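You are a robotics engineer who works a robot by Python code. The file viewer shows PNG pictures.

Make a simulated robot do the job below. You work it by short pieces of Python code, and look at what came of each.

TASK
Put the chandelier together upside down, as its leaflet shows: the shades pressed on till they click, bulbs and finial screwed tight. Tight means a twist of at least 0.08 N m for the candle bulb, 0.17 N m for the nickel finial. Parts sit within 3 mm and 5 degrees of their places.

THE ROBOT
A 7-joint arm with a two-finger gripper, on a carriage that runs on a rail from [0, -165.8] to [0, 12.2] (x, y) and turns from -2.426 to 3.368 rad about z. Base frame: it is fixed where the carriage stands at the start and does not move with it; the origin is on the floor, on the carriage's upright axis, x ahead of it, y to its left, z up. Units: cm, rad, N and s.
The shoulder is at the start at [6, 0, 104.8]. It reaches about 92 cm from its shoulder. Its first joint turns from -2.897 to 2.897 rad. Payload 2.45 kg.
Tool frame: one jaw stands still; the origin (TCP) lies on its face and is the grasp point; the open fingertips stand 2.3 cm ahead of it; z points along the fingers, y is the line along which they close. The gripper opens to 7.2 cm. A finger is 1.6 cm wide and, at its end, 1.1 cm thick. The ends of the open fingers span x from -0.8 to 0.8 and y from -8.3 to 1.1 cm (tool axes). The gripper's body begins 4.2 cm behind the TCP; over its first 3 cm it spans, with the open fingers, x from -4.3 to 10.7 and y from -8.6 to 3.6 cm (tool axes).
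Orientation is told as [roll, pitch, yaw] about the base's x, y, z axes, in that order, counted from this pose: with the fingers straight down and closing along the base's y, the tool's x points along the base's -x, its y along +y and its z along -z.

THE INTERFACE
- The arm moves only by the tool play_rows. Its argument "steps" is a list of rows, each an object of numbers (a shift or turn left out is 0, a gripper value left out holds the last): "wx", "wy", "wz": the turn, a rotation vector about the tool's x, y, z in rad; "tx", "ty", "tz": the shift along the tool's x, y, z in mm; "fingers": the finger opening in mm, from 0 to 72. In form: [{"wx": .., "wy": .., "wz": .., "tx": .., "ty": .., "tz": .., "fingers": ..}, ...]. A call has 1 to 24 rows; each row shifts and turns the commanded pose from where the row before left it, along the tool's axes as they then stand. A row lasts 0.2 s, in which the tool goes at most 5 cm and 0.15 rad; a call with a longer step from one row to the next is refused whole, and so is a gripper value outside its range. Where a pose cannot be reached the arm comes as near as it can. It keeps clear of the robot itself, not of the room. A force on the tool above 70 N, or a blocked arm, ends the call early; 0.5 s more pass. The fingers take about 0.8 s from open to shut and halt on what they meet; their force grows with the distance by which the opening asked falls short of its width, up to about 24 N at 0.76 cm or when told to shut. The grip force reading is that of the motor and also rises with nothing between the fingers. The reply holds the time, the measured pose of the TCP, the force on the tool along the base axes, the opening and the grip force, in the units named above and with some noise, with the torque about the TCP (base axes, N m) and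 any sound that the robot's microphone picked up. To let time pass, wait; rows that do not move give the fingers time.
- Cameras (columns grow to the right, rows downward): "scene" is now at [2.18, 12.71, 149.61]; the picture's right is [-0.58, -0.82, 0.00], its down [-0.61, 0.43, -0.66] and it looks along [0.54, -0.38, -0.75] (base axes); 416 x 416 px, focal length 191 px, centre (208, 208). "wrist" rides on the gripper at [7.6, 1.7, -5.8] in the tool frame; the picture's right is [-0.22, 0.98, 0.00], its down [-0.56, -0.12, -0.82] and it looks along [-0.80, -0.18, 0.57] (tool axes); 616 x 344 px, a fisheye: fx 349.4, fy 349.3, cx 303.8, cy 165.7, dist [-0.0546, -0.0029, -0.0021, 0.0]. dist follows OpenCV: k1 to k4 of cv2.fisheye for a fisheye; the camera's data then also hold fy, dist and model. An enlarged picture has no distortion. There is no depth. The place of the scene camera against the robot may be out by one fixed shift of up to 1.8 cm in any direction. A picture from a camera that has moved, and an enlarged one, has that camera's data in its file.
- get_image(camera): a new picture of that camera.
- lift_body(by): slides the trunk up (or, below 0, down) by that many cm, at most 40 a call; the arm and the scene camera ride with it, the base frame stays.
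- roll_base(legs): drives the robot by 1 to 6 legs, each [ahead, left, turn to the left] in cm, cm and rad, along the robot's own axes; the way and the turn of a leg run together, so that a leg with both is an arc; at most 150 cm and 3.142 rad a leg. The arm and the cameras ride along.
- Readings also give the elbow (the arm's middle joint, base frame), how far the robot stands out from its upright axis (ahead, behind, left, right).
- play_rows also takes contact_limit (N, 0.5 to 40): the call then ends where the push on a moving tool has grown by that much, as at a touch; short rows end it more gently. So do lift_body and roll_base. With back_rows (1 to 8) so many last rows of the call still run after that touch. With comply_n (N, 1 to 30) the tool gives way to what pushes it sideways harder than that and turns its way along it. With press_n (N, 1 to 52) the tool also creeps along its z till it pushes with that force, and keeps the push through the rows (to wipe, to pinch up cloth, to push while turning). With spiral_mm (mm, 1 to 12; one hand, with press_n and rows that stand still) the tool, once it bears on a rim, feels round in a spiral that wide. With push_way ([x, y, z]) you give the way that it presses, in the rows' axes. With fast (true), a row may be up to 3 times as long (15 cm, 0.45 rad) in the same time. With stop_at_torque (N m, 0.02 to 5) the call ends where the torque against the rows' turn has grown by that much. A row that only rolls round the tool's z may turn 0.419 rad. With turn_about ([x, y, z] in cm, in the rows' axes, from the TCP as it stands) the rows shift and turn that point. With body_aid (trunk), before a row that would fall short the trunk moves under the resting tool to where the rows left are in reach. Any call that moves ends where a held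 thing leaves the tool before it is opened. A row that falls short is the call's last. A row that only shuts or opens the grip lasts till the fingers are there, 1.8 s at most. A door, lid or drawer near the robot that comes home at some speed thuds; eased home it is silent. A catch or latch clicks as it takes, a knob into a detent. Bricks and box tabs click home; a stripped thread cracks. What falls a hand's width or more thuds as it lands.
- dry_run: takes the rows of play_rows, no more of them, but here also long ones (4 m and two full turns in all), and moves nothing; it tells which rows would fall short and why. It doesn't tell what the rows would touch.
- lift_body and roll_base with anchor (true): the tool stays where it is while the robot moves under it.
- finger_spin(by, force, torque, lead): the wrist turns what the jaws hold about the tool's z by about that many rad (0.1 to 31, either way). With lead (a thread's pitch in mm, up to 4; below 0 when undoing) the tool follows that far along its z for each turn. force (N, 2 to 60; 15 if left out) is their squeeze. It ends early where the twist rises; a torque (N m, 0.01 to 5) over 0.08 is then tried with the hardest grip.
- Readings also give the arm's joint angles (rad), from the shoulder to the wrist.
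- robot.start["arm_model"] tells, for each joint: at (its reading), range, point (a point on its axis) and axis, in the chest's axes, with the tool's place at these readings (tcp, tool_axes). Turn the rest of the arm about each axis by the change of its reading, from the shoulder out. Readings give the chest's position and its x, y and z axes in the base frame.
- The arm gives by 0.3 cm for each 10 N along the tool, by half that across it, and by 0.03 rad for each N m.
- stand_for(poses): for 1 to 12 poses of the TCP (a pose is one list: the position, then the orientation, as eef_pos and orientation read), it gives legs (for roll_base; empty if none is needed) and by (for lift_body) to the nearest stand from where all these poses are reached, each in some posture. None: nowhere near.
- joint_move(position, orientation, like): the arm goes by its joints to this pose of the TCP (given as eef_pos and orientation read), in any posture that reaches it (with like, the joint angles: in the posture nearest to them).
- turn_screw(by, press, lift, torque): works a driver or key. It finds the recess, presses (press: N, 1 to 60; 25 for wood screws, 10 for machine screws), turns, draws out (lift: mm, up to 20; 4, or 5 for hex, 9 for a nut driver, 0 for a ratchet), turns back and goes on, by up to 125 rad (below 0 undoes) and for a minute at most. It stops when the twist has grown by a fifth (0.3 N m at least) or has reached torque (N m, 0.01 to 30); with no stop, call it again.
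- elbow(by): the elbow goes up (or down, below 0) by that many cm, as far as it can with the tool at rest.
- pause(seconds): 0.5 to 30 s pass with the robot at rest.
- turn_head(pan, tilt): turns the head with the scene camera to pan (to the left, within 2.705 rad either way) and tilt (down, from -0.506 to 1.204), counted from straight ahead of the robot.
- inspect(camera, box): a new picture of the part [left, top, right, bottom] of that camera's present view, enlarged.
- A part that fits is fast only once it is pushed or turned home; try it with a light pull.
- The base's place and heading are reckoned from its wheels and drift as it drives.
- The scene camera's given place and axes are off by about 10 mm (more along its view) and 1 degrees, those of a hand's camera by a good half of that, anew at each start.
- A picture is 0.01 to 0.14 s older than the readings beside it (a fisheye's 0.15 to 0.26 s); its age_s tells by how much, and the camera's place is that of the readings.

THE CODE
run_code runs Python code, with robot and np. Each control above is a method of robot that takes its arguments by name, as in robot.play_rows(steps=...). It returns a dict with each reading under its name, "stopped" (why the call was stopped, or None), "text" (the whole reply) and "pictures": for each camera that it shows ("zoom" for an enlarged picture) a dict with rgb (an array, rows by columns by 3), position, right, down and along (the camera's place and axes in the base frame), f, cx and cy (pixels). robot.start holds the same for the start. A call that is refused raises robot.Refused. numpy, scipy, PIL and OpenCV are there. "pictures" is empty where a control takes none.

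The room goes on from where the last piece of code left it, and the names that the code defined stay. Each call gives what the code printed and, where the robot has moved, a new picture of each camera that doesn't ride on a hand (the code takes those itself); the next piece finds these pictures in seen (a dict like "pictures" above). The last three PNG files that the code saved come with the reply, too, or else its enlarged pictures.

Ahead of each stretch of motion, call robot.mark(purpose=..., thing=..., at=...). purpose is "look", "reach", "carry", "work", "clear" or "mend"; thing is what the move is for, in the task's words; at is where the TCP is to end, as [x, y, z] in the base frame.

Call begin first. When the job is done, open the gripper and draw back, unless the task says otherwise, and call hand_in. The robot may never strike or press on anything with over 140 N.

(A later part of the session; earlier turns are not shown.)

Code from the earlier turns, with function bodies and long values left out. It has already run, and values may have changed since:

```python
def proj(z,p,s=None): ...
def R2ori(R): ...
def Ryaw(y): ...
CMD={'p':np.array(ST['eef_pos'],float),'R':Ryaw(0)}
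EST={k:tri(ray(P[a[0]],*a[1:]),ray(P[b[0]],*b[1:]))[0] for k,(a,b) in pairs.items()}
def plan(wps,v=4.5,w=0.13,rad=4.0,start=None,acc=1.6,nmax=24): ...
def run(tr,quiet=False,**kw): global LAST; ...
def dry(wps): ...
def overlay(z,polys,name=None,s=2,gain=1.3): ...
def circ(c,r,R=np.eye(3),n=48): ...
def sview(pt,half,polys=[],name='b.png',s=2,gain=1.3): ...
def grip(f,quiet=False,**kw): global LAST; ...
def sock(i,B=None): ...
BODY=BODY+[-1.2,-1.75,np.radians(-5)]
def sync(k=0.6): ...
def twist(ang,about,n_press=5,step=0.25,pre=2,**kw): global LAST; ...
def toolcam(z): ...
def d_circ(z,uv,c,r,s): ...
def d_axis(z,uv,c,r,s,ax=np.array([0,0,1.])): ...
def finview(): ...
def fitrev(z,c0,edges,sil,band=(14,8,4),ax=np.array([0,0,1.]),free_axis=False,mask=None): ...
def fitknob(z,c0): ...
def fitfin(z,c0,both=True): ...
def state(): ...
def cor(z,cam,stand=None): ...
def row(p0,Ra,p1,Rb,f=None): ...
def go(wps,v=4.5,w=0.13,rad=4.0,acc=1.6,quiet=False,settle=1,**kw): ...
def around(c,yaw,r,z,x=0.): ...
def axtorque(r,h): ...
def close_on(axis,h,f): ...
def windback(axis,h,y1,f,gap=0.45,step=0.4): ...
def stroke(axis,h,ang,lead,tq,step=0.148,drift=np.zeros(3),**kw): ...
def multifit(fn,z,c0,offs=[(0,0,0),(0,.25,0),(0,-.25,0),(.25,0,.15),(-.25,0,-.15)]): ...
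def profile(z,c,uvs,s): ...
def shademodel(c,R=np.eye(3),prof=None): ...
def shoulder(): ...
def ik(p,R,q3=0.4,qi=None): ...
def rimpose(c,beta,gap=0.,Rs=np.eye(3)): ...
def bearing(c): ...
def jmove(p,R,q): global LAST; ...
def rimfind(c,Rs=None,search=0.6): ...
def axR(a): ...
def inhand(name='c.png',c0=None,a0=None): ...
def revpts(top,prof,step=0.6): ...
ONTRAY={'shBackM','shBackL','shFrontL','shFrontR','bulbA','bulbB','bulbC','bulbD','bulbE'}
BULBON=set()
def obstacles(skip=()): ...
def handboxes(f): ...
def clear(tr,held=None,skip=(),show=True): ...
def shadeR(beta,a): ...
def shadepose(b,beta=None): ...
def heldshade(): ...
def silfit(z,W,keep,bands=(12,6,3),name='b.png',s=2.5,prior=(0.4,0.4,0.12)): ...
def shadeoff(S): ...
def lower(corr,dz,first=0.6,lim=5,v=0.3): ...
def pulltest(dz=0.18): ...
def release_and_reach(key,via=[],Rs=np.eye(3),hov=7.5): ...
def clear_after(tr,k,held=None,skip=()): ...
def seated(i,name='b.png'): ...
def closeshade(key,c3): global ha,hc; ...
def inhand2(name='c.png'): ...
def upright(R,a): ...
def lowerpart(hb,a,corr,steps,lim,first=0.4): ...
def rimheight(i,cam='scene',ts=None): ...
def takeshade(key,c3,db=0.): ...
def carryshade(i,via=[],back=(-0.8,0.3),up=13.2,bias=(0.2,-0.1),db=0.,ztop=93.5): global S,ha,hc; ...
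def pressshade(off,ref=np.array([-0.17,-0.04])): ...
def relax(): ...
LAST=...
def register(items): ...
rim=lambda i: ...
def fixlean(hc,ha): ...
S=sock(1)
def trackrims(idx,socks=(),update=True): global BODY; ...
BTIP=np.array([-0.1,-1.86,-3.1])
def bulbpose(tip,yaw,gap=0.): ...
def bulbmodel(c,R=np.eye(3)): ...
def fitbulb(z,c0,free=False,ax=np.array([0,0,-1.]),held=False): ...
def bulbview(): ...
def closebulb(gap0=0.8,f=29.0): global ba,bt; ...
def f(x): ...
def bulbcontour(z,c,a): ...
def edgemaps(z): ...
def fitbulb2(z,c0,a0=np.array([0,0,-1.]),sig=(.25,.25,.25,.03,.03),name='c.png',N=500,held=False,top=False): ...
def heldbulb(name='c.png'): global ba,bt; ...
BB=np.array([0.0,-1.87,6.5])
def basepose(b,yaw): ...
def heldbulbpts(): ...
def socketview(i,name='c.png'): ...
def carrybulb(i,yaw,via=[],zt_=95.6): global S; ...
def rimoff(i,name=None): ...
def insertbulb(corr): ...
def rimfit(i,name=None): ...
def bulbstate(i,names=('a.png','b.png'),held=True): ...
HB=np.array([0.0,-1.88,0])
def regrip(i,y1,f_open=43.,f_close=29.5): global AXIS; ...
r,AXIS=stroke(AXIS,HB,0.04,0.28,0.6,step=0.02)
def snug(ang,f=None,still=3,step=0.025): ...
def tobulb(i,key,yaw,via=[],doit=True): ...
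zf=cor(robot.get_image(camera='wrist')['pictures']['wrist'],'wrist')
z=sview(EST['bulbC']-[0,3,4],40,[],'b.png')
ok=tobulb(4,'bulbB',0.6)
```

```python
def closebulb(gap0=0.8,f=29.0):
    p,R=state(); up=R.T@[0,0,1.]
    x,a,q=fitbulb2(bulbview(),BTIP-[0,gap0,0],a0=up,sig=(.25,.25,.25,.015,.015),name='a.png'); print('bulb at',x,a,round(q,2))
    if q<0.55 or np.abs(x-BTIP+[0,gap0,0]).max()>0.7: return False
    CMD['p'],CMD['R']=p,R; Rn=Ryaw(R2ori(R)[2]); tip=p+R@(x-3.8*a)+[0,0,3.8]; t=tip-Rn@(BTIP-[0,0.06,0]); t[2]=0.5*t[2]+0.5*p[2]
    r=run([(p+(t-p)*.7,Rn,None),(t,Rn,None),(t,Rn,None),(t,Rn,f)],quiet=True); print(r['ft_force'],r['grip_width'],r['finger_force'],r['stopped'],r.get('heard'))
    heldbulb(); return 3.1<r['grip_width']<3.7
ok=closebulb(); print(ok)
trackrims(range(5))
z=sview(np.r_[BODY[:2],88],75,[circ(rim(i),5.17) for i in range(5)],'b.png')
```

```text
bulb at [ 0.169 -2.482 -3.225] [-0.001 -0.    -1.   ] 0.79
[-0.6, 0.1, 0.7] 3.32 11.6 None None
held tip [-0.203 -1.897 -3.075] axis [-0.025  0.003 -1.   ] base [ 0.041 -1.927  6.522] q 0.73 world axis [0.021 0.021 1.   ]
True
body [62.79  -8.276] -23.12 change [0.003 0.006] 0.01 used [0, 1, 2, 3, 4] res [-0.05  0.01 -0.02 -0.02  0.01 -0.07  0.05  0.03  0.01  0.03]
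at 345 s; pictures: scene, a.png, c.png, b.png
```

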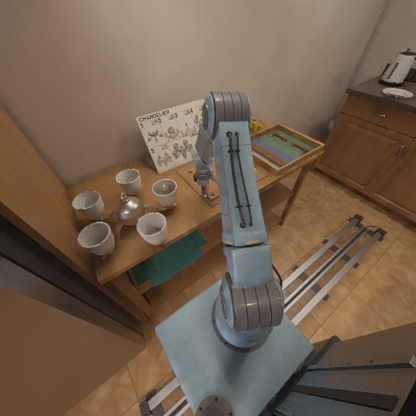

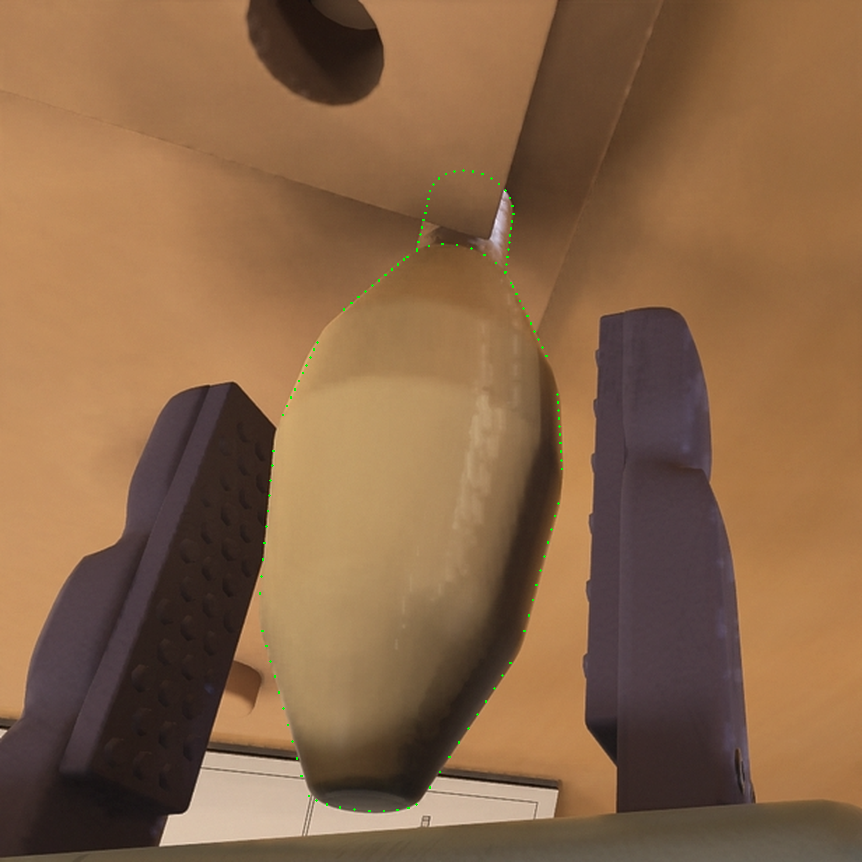

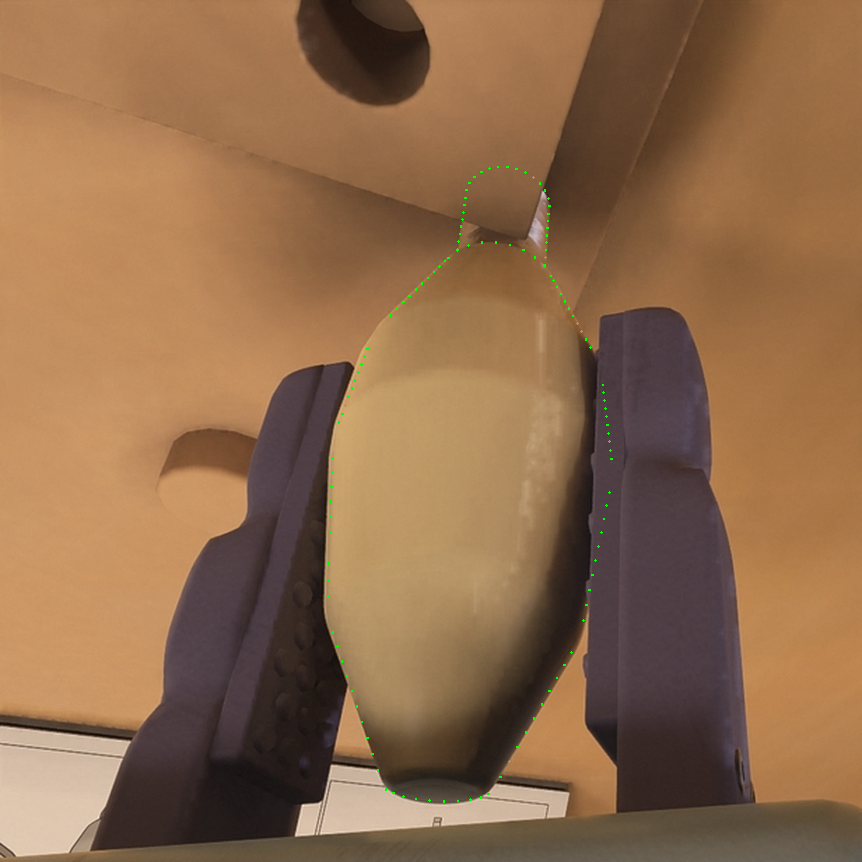

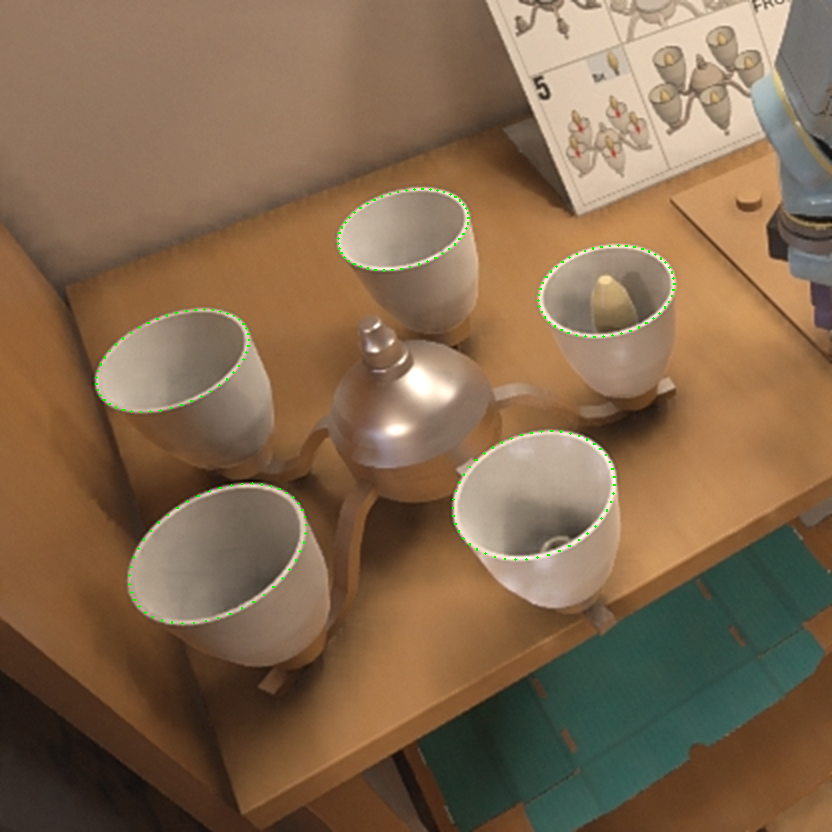

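```python
ONTRAY.discard('bulbB')
def yawtest(i,y0,y1,z=91.4,n=12):
    S=sock(i); wp=[basepose([S[0],S[1],95.6],min(y0,2.0))]+[(np.r_[S[:2],z]-Ryaw(y)@(HB-[0,.42,0]),Ryaw(y)) for y in np.linspace(y0,y1,n)]
    print(i,np.linspace(y0,y1,n).round(2)); dry(wp)
    sv=dict(CMD); CMD['f']=43.; CMD['p'],CMD['R']=wp[1]; clear([(p,R,43.) for p,R in wp[2:]],skip=['shade%d'%i,'sock%d'%i]); CMD.update(sv)
yawtest(0,2.8,-0.6); yawtest(1,2.8,-0.4); yawtest(2,2.6,0.6); yawtest(3,2.6,-2.2)
```

```text
0 [ 2.8   2.49  2.18  1.87  1.56  1.25  0.95  0.64  0.33  0.02 -0.29 -0.6 ]
every row is in reach
clear [('cam-dome', 2.6), ('cam-shade4', 2.83), ('cam-shade1', 3.37), ('box-dome', 6.44), ('body-dome', 6.62), ('fix-dome', 6.74)]
1 [ 2.8   2.51  2.22  1.93  1.64  1.35  1.05  0.76  0.47  0.18 -0.11 -0.4 ]
every row is in reach
clear [('cam-wall', -0.44), ('wrist-wall', 2.04), ('cam-dome', 2.62), ('body-wall', 2.7), ('cam-shade0', 2.83), ('cam-shade2', 2.83)]
2 [2.6  2.42 2.24 2.05 1.87 1.69 1.51 1.33 1.15 0.96 0.78 0.6 ]
every row is in reach
clear [('wrist-wall', 0.7), ('body-wall', 1.16), ('box-wall', 1.22), ('cam-dome', 2.71), ('cam-shade3', 2.81), ('cam-wall', 3.73)]
3 [ 2.6   2.16  1.73  1.29  0.85  0.42 -0.02 -0.45 -0.89 -1.33 -1.76 -2.2 ]
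every row is in reach
clear [('cam-shade2', 2.84), ('cam-dome', 2.95), ('cam-shade4', 4.23), ('body-dome', 6.22), ('box-dome', 6.47), ('fix-dome', 6.8)]
at 345 s; pictures: scene
```

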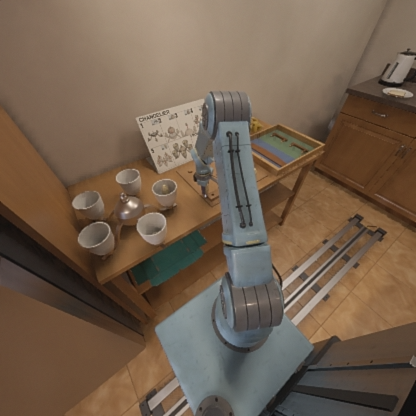

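```python
def carrybulb(i,yaw,via=[],zt_=96.0,lean=0.15):
    global S
    S=sock(i); sync(0.5); p0=CMD['p'].copy(); R=CMD['R']; y0=R2ori(R)[2]; b0=p0+R@BB
    nxt=np.array(via[0][0],float) if via else S; d=(nxt-b0)[:2]; d=d/np.linalg.norm(d)*min(lean*np.linalg.norm(d),5)
    wp=[(p0+[0,0,3.5],R),basepose(np.r_[b0[:2]+d,zt_+.5],y0+np.clip((yaw-y0)*.3,-.36,.36))]+[basepose(v,y) for v,y in via]+[basepose([S[0],S[1],zt_],yaw),basepose(S+[0,0,0.9],yaw)]
    tr=plan(wp,rad=[1,5]+[6]*len(via)+[3],acc=1.0,w=0.14)
    print(len(tr),'rows')
    if not(dry(wp) and clear_after(tr,2,heldbulbpts(),skip=['sock%d'%i])>0.6): return None
    robot.mark(purpose='carry',thing='candle bulb into its socket',at=basepose(S-[0,0,1],yaw)[0].tolist())
    r=run(tr+[tr[-1]]); heldbulb('b.png'); o=socketview(i)
    cr,q=rimfit(i); p,R=state(); c=p+R@cr; b=p+R@(bt-ba*9.6); print('rimfit world',c,'-known',c-rim(i),'q %.2f'%q,'base-rim',(b-c)[:2]); return o
o=carrybulb(0,2.7)
```

```text
23 rows
would fall short: row 3 (row 3: joint 7 at its end (1 is at the shoulder); short by 0.5 cm and 0.035 rad; another posture of the arm reaches the last pose; with body_aid the robot looks for a place from which the rows are in reach)
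at 345 s; pictures: scene
```

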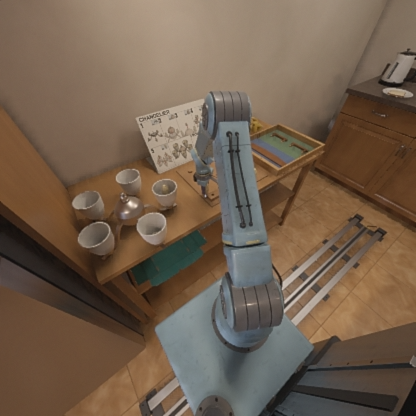

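```python
o=carrybulb(0,2.4)
```

```text
21 rows
every row is in reach
clear [('fix-shade0', 1.09), ('mov-shade0', 1.8), ('held-shade0', 2.45), ('held-shade4', 3.21), ('box-shade0', 4.8), ('body-shade0', 4.8)]
stopped: None | time_s=349.6 ft_force=[0.6, -0.1, -0.5] ft_torque=[-0.01, 0.0, 0.0] grip_width=3.32 finger_force=12.0 joint angles=[0.098, 1.155, 0.445, 0.777, -0.867, 1.515, -2.616] elbow=[44.66, -21.34, 118.01] | trunk [-53.2, 5.8] base [-0.13, -19.26, 0.004]
    joints allow a turn about the tool's z of : [6.283, -0.349]
   tcp [ 76.488 -15.887  93.853] ori [-0.     0.001  2.404] | cmd [ 76.723 -16.142  94.13 ] [0.  0.  2.4]
held tip [-0.126 -1.886 -3.103] axis [-0.016  0.004 -1.   ] base [ 0.027 -1.928  6.496] q 0.86 world axis [-0.015  0.008  1.   ]
socket seen-known [ 0.122 -0.058  0.   ] 0.5 rim [ 0.156 -0.122  0.   ] [ 0.083  0.089 -0.171] 0.73 | base-socket [-0.299  0.339  0.627]
rimfit world [ 78.066 -14.677  93.275] -known [ 0.081  0.085 -0.175] q 0.58 base-rim [-0.257  0.195]
at 350 s; pictures: scene, b.png, a.png, c.png
```

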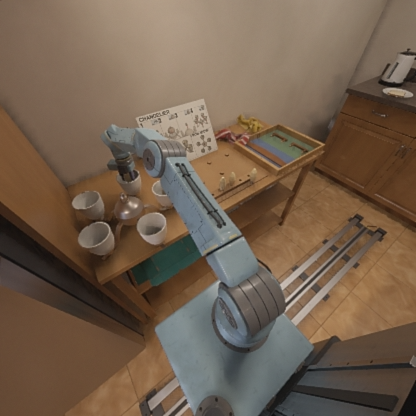

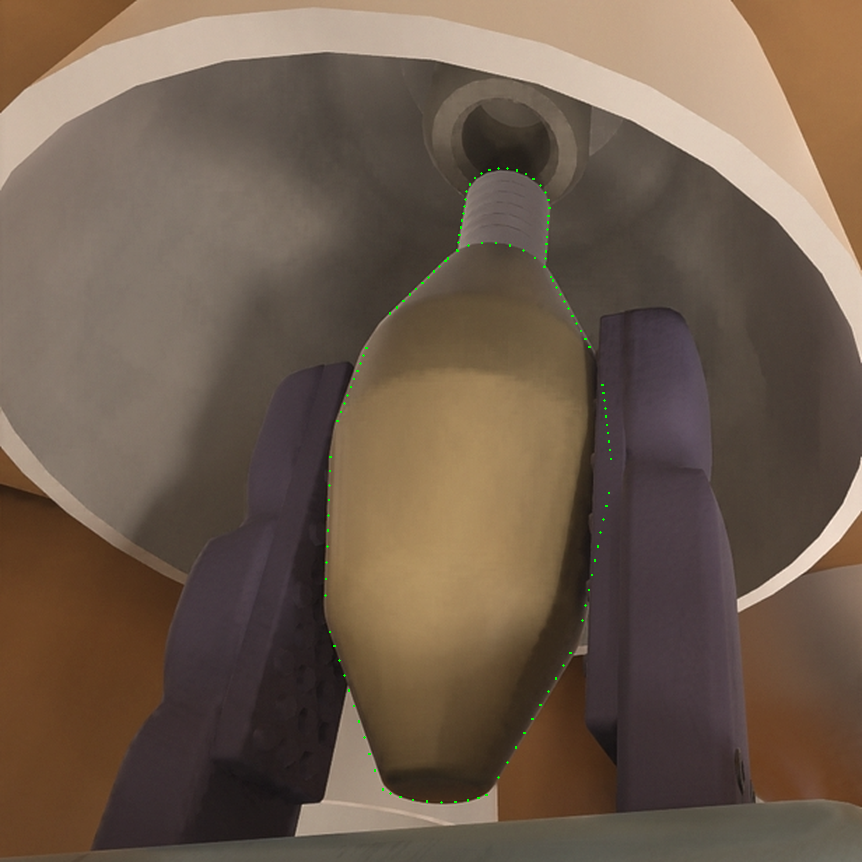

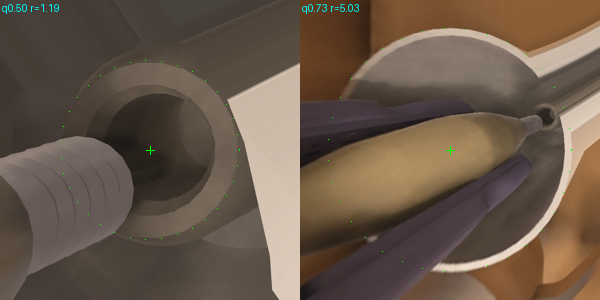

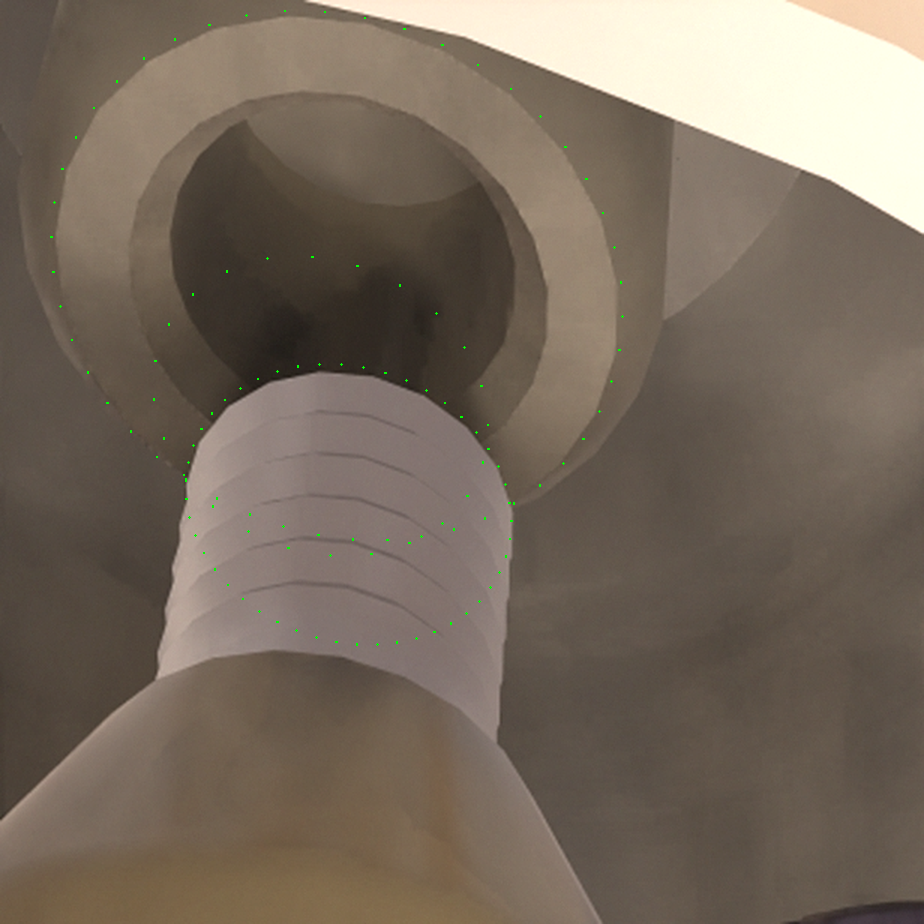

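```python
r=insertbulb(np.array([0.22,-0.21])); bulbstate(0)
```

```text
stopped: stopped in row 10: the force on the tool changed by as much as was asked; the commanded pose now lies on the row's line, as far along as the tool got | time_s=352.1 ft_force=[0.4, 1.5, 0.6] ft_torque=[0.0, 0.0, 0.0] grip_width=3.32 finger_force=13.6 joint angles=[0.098, 1.189, 0.443, 0.757, -0.862, 1.503, -2.621] elbow=[44.65, -21.06, 116.95] | trunk [-53.2, 5.8] base [-0.13, -19.26, 0.004]
    joints allow a turn about the tool's z of : [6.109, -0.349]
    stopped in row 10 : the force on the tool changed by as much as was asked; the commanded pose now lies on the row's line, as far along as the tool got
   tcp [ 76.796 -16.2    92.175] ori [-0.    -0.007  2.404] | cmd [ 76.875 -16.251  90.695] [ 0.002 -0.008  2.402]
  rim [-0.008 -1.852 -1.342] q 0.66 | tip [-0.106 -1.865 -3.079] q 0.83 tip over rim 1.74 off [-0.098 -0.013]
at 352 s; pictures: scene, a.png, b.png
```

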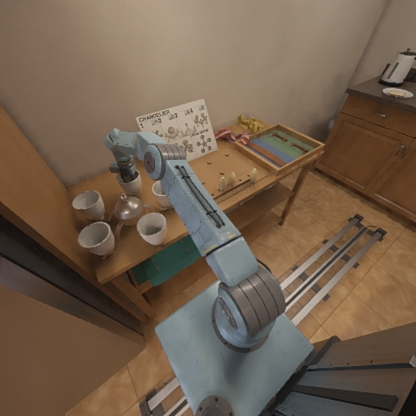

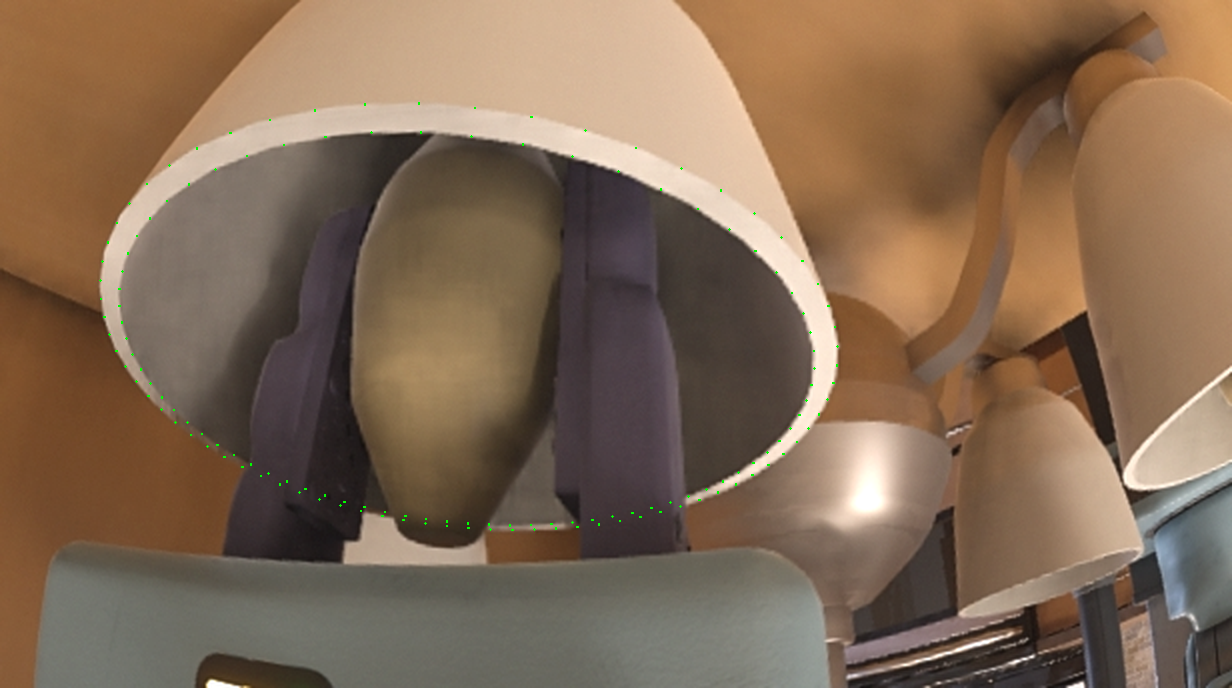

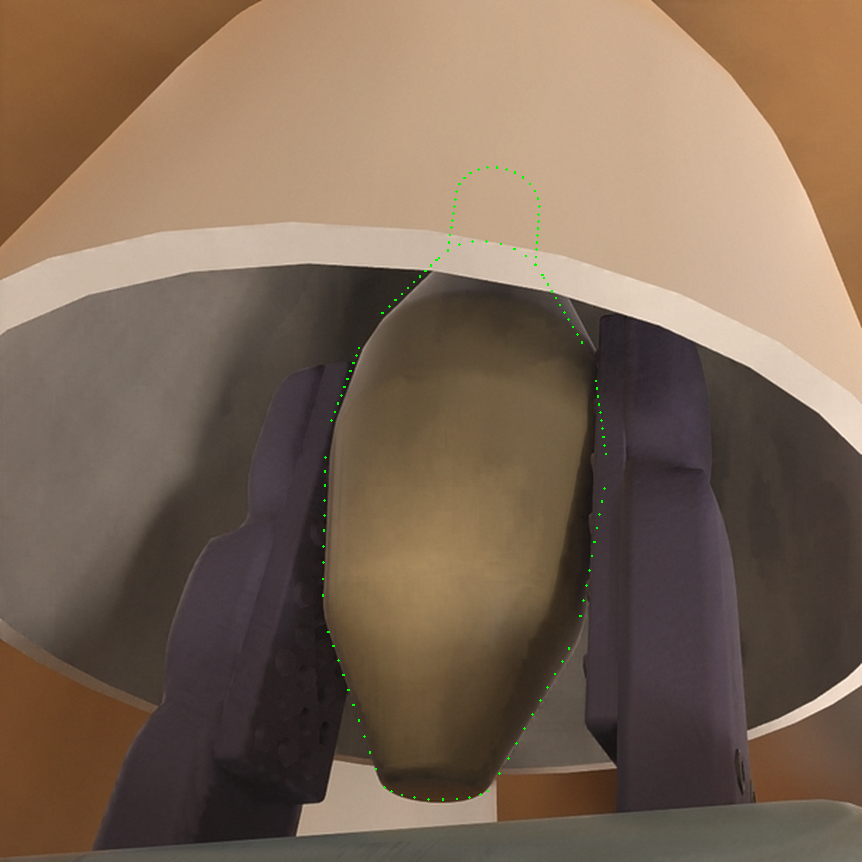

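```python
TURNED={}
def firststroke(i,ang):
    global AXIS
    AXIS=CMD['p']+CMD['R']@HB; y0=R2ori(CMD['R'])[2]
    if not dry([(AXIS-Ryaw(y)@HB,Ryaw(y)) for y in np.linspace(y0,y0-ang,8)[1:]]): return None
    robot.mark(purpose='work',thing='screw the candle bulb into its socket',at=(AXIS-Ryaw(y0-ang)@HB).tolist())
    r,AXIS=stroke(AXIS,HB,ang,0.1,0.16,press_n=3)
    CMD['p'][2]=state()[0][2]-0.05; AXIS=CMD['p']+CMD['R']@HB; TURNED[i]=y0-r['orientation'][2]; print(r['joint angles'],r['elbow'])
    return r
r=firststroke(0,2.9); bulbstate(0)
```

```text
every row is in reach
stroke 2.91 None F [-5.9, 2.1, 2.5] T [-0.03, 0.11, -0.13] axis twist -0.030 w 3.32 13.5 axis err [-0.28   0.071 -0.104] t 356.9 []
[-0.086, 1.311, -0.037, 0.426, -0.476, 1.686, 0.07] [45.94, -15.72, 111.37]
  rim [ 0.089 -1.817 -1.511] q 0.54 | tip [-0.135 -1.962 -3.078] q 0.86 tip over rim 1.57 off [-0.224 -0.145]
at 357 s; pictures: scene, a.png, b.png
```

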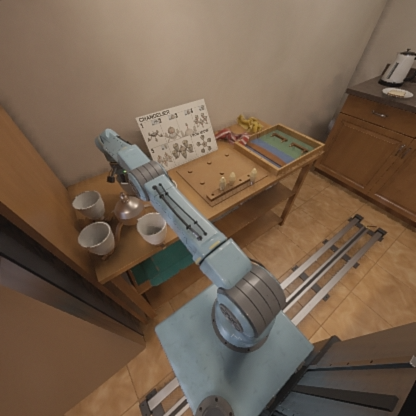

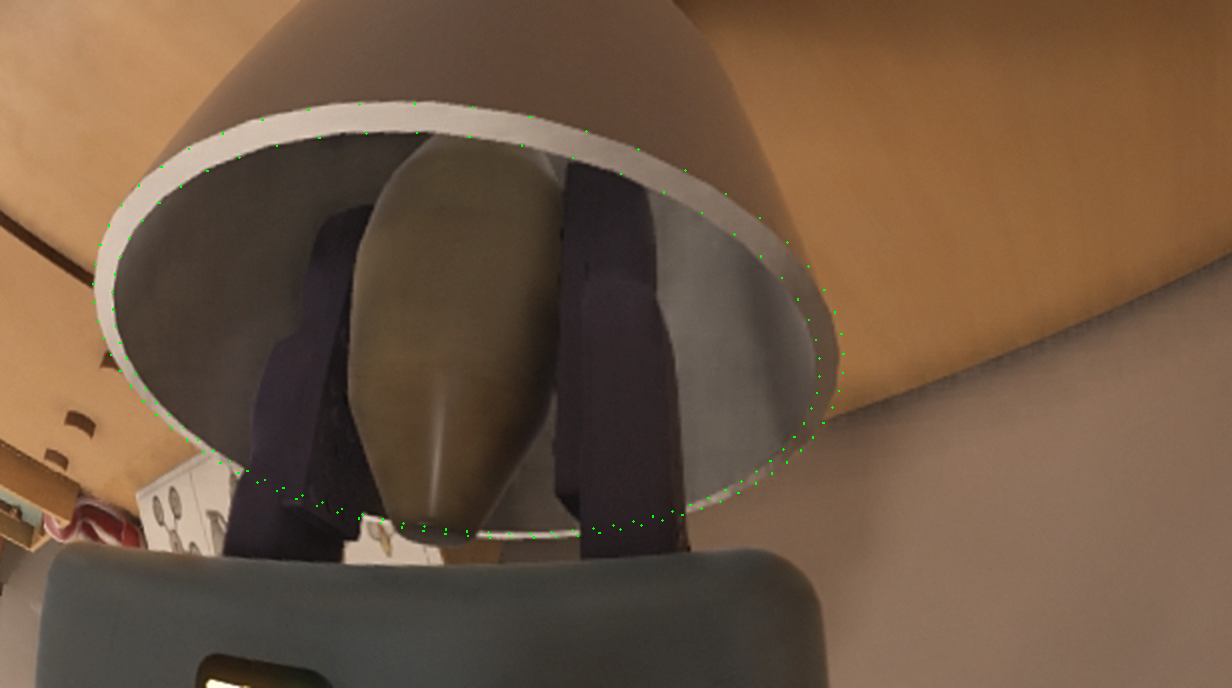

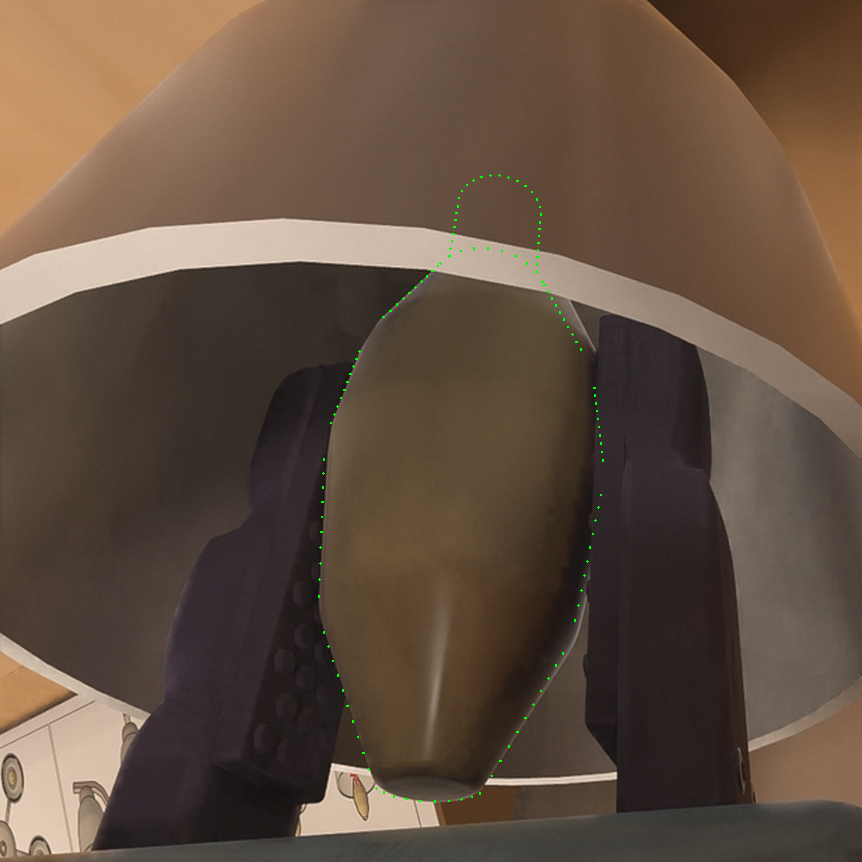

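```python
def strokes(i,n,y1,ang,tq=0.12):
    global AXIS
    for k in range(n):
        h=regrip(i,y1)
        if h is None: return 'look'
        y0=R2ori(state()[1])[2]
        r,AXIS=stroke(AXIS,HB,ang,0.28,tq); TURNED[i]+=y0-r['orientation'][2]; print('   turned %.2f'%TURNED[i],r['elbow'])
        if r['stopped'] or axtorque(r,HB)>0.07 or r.get('heard'): return 'stop'
        if np.linalg.norm(r['ft_force'][:2])>7: return 'force'
    return 'more'
print(strokes(0,2,2.4,2.9)); trackrims([1,2,3,4])
```

```text
rim [ 0.03  -2.347 -1.472] q 0.61 | tip [ 0.093 -2.32  -3.116] q 0.93 tip over rim 1.64 off [0.063 0.027]
stroke 2.90 None F [-5.2, 1.0, 4.2] T [0.03, 0.1, -0.05] axis twist 0.030 w 3.28 9.6 axis err [-0.282 -0.009  0.1  ] t 365.4 []
   turned 5.81 [46.31, -15.64, 111.06]
  rim [ 0.115 -2.047 -1.768] q 0.62 | tip [ 0.131 -2.039 -3.264] q 0.94 tip over rim 1.50 off [0.016 0.008]
stroke 2.91 None F [-8.6, 3.2, 0.6] T [0.04, 0.08, -0.11] axis twist 0.037 w 3.32 11.0 axis err [-0.192  0.217  0.079] t 375.3 []
   turned 8.72 [46.01, -15.52, 111.03]
force
body [62.847 -8.324] -23.21 change [ 0.058 -0.048] -0.1 used [1, 2, 3] res [-0.03 -0.01  0.   -0.04  0.03  0.05]
at 375 s; pictures: scene, a.png, b.png
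```

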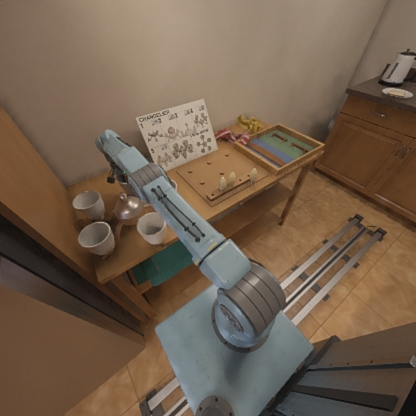

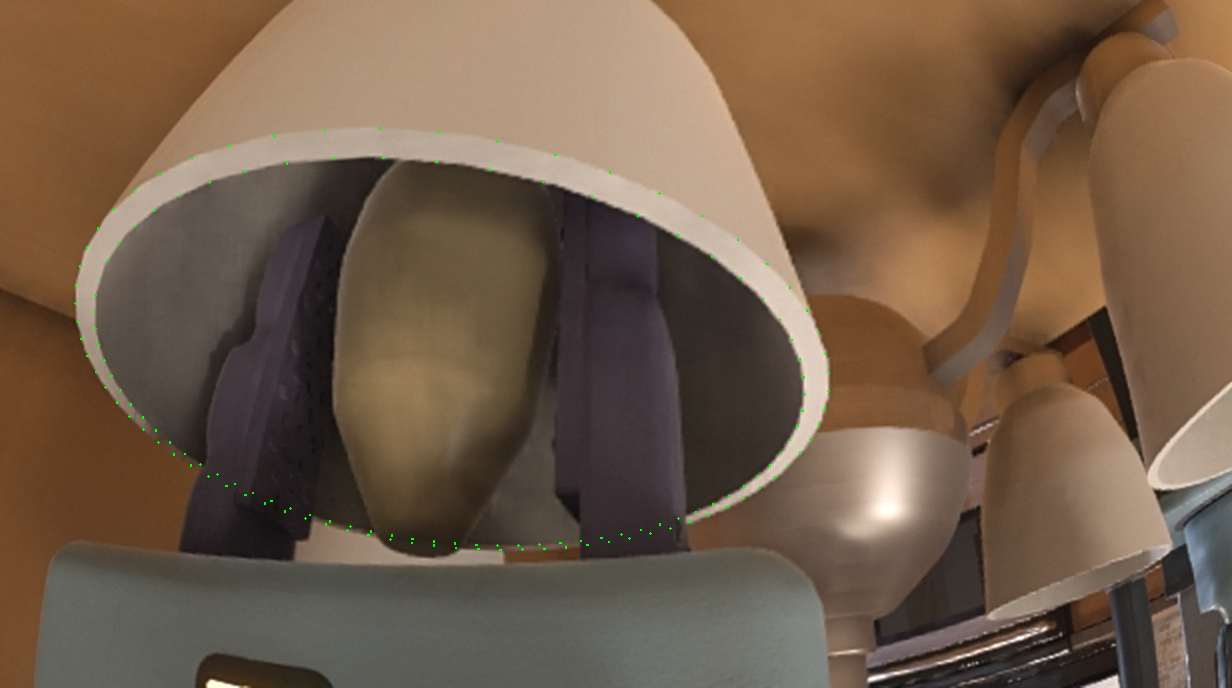

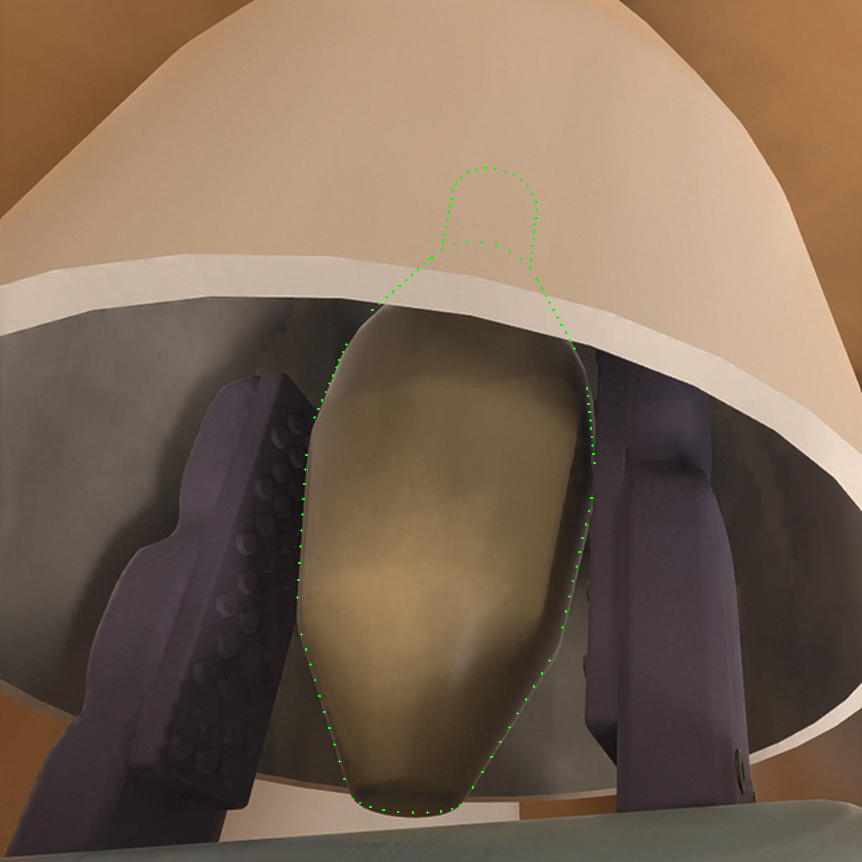

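```python
def strokes(i,n,y1,ang,tq=0.12,drift=(0,0,0)):
    global AXIS
    for k in range(n):
        h=regrip(i,y1)
        if h is None: return 'look'
        y0=R2ori(state()[1])[2]; print('   F at close',LAST['ft_force'])
        r,AXIS=stroke(AXIS,HB,ang,0.28,tq,drift=np.array(drift)/ang); TURNED[i]+=y0-r['orientation'][2]; print('   turned %.2f'%TURNED[i],r['elbow'])
        if r['stopped'] or axtorque(r,HB)>0.075 or r.get('heard'): return 'stop'
        if np.linalg.norm(r['ft_force'][:2])>7: return 'force'
    return 'more'
print(strokes(0,4,2.4,2.65,tq=0.11,drift=(-.18,.06,0)))
```

```text
rim [ 0.067 -2.367 -1.876] q 0.63 | tip [ 0.096 -2.358 -3.269] q 0.93 tip over rim 1.39 off [0.029 0.008]
   F at close [0.3, 1.1, -0.6]
stroke 2.66 None F [-1.4, 0.8, -0.8] T [0.09, -0.01, -0.05] axis twist -0.023 w 3.28 9.0 axis err [-0.049  0.133 -0.267] t 383.6 []
   turned 11.38 [45.83, -15.27, 113.0]
  rim [-0.066 -2.191 -1.857] q 0.61 | tip [-0.039 -2.184 -3.116] q 0.93 tip over rim 1.26 off [0.027 0.007]
   F at close [0.2, 0.5, 0.6]
stroke 2.66 None F [-2.4, 1.1, 0.6] T [0.0, 0.02, -0.02] axis twist 0.024 w 3.29 11.3 axis err [-0.124 -0.035 -0.159] t 391.8 []
   turned 14.03 [45.66, -15.12, 112.97]
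  rim [ 0.056 -2.33  -1.912] q 0.63 | tip [ 0.072 -2.328 -3.062] q 0.93 tip over rim 1.15 off [0.016 0.002]
   F at close [-0.6, 0.7, 0.3]
stroke 2.66 None F [3.2, -1.2, -0.4] T [0.01, 0.02, 0.08] axis twist 0.023 w 3.35 11.1 axis err [-0.168  0.034 -0.239] t 400.5 []
   turned 16.69 [45.89, -15.49, 113.12]
  rim [ 0.16  -2.21  -2.231] q 0.59 | tip [ 0.067 -2.281 -3.235] q 0.92 tip over rim 1.00 off [-0.093 -0.071]
   F at close [0.8, 1.4, 0.2]
stroke 2.15 stopped in row 16: the torque grew by the amount asked; the commanded pose is now the measured one F [0.2, 1.2, 0.4] T [0.04, -0.04, -0.14] axis twist -0.146 w 3.31 10.9 axis err [-0.187  0.123 -0.313] t 408.6 []
   turned 18.84 [45.58, -16.02, 115.34]
stop
at 409 s; pictures: scene, a.png, b.png
```

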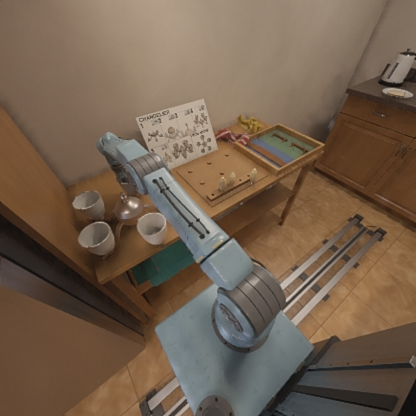

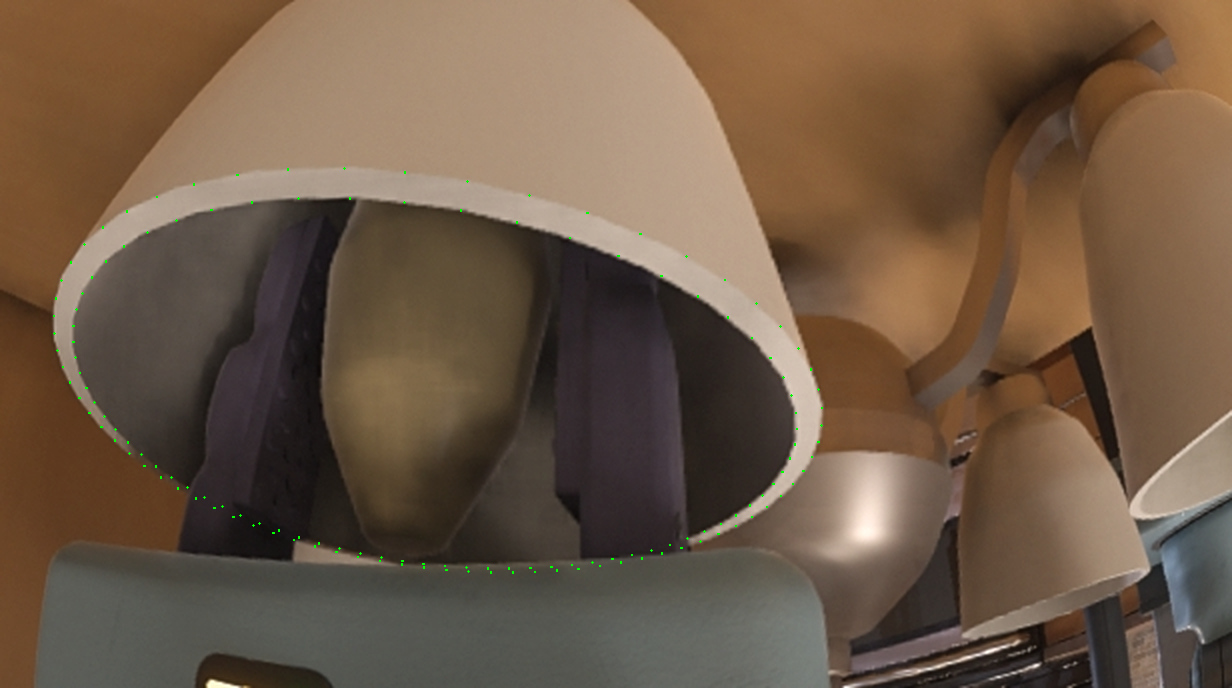

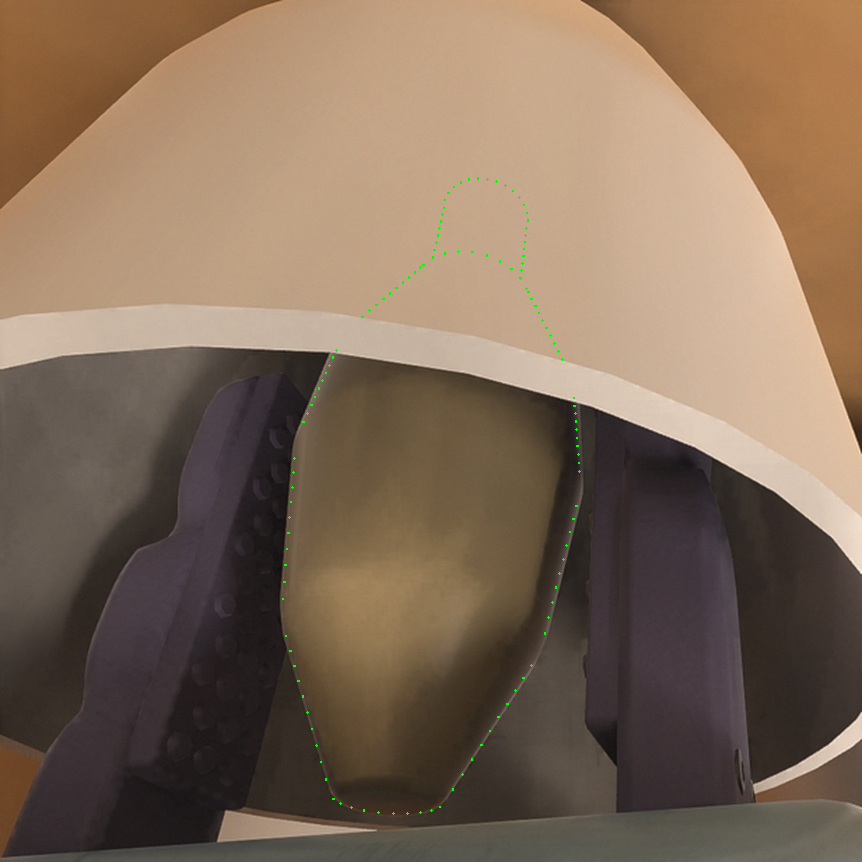

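```python
p,R=state(); AXIS=p+R@HB; CMD['p']=p
r,tw=snug(0.12,25.5,still=2,step=0.03)
if tw<0.13: r,tw=snug(0.05,still=2)
bulbstate(0)
```

```text
snug yaw 0.146 (cmd 0.129) None F [1.59, 0.09, 2.33] T [-0.02, 0.02, 0.28] twist 0.253 w 3.21 22.8 None 411.2
  rim [-0.035 -1.842 -2.26 ] q 0.51 | tip [-0.361 -1.958 -3.125] q 0.81 tip over rim 0.87 off [-0.327 -0.116]
at 411 s; pictures: scene, a.png, b.png
```

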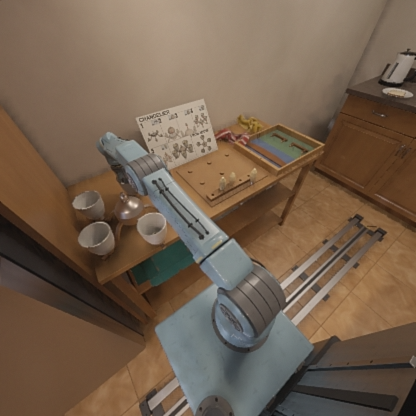

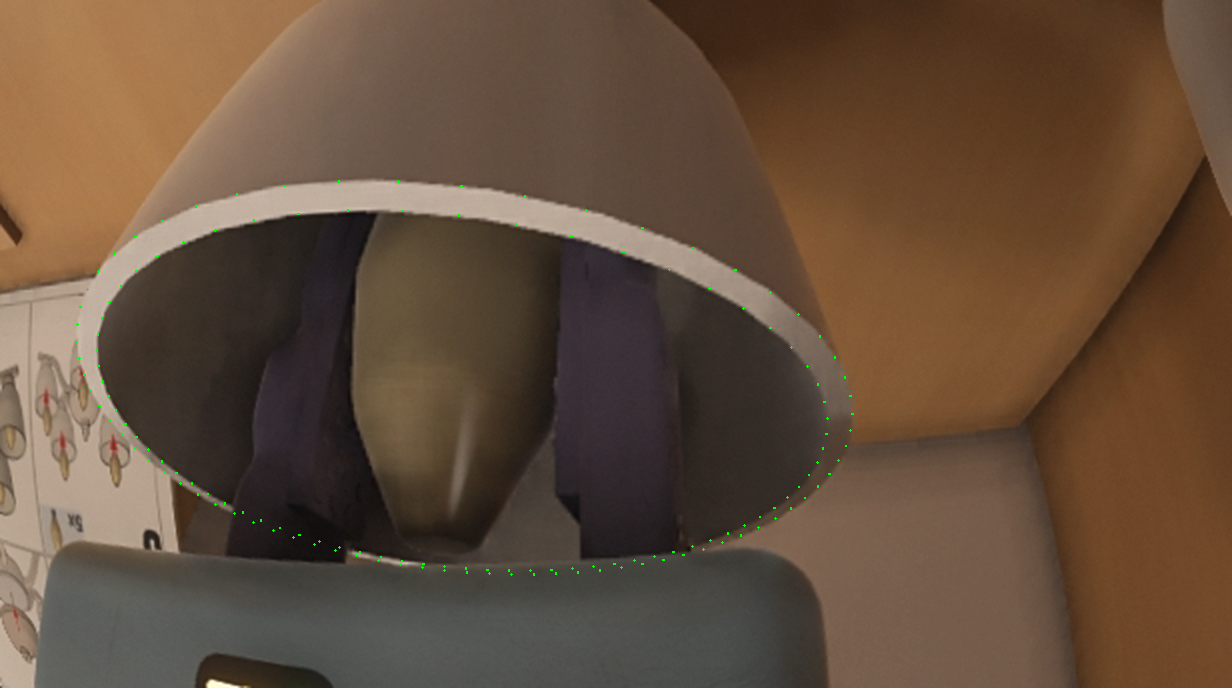

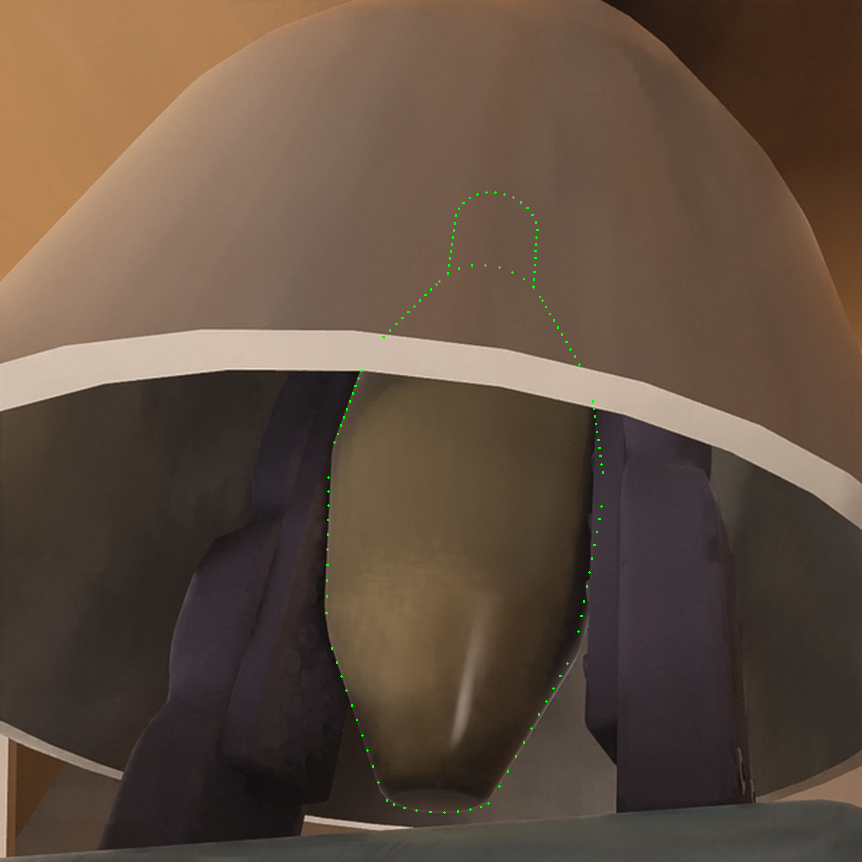

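```python
ok=tobulb(0,'bulbC',1.45)
if ok:
    ok=closebulb(); print(ok); trackrims(range(5))
```

```text
every row is in reach
clear [('cam-bulbD', 2.56), ('body-bulbD', 3.14), ('mov-bulbD', 3.57), ('fix-bulbD', 4.24), ('fix-shade4', 4.49), ('fix-shade0', 4.81)]
21 rows
open 4.25 [-1.1, 0.5, -0.1] None
stopped: None | time_s=416.8 ft_force=[0.5, 0.2, 0.8] ft_torque=[-0.02, -0.01, 0.04] grip_width=5.03 finger_force=0.0 joint angles=[0.766, 0.866, 0.25, 1.648, -0.51, 0.773, -2.012] elbow=[30.81, -41.67, 128.21] | trunk [-53.2, 5.8] base [-0.13, -19.26, 0.004]
    joints allow a turn about the tool's z of : [6.283, -1.222]
   tcp [ 52.093 -50.986  87.091] ori [-0.002  0.     1.457] | cmd [ 51.674 -50.786  87.257] [0.   0.   1.45]
bulb at [-0.099 -2.061 -3.27 ] [-0.     0.001 -1.   ] 0.74
[0.6, -0.6, 0.3] 3.34 13.9 None None
held tip [-0.147 -1.773 -3.236] axis [-0.001  0.02  -1.   ] base [-0.138 -1.968  6.362] q 0.70 world axis [-0.018  0.001  1.   ]
True
body [62.861 -8.332] -23.19 change [ 0.014 -0.008] 0.02 used [0, 1, 2, 3, 4] res [-0.05  0.01 -0.02 -0.02  0.01 -0.07  0.06  0.04  0.01  0.03]
at 418 s; pictures: scene, a.png, c.png
```

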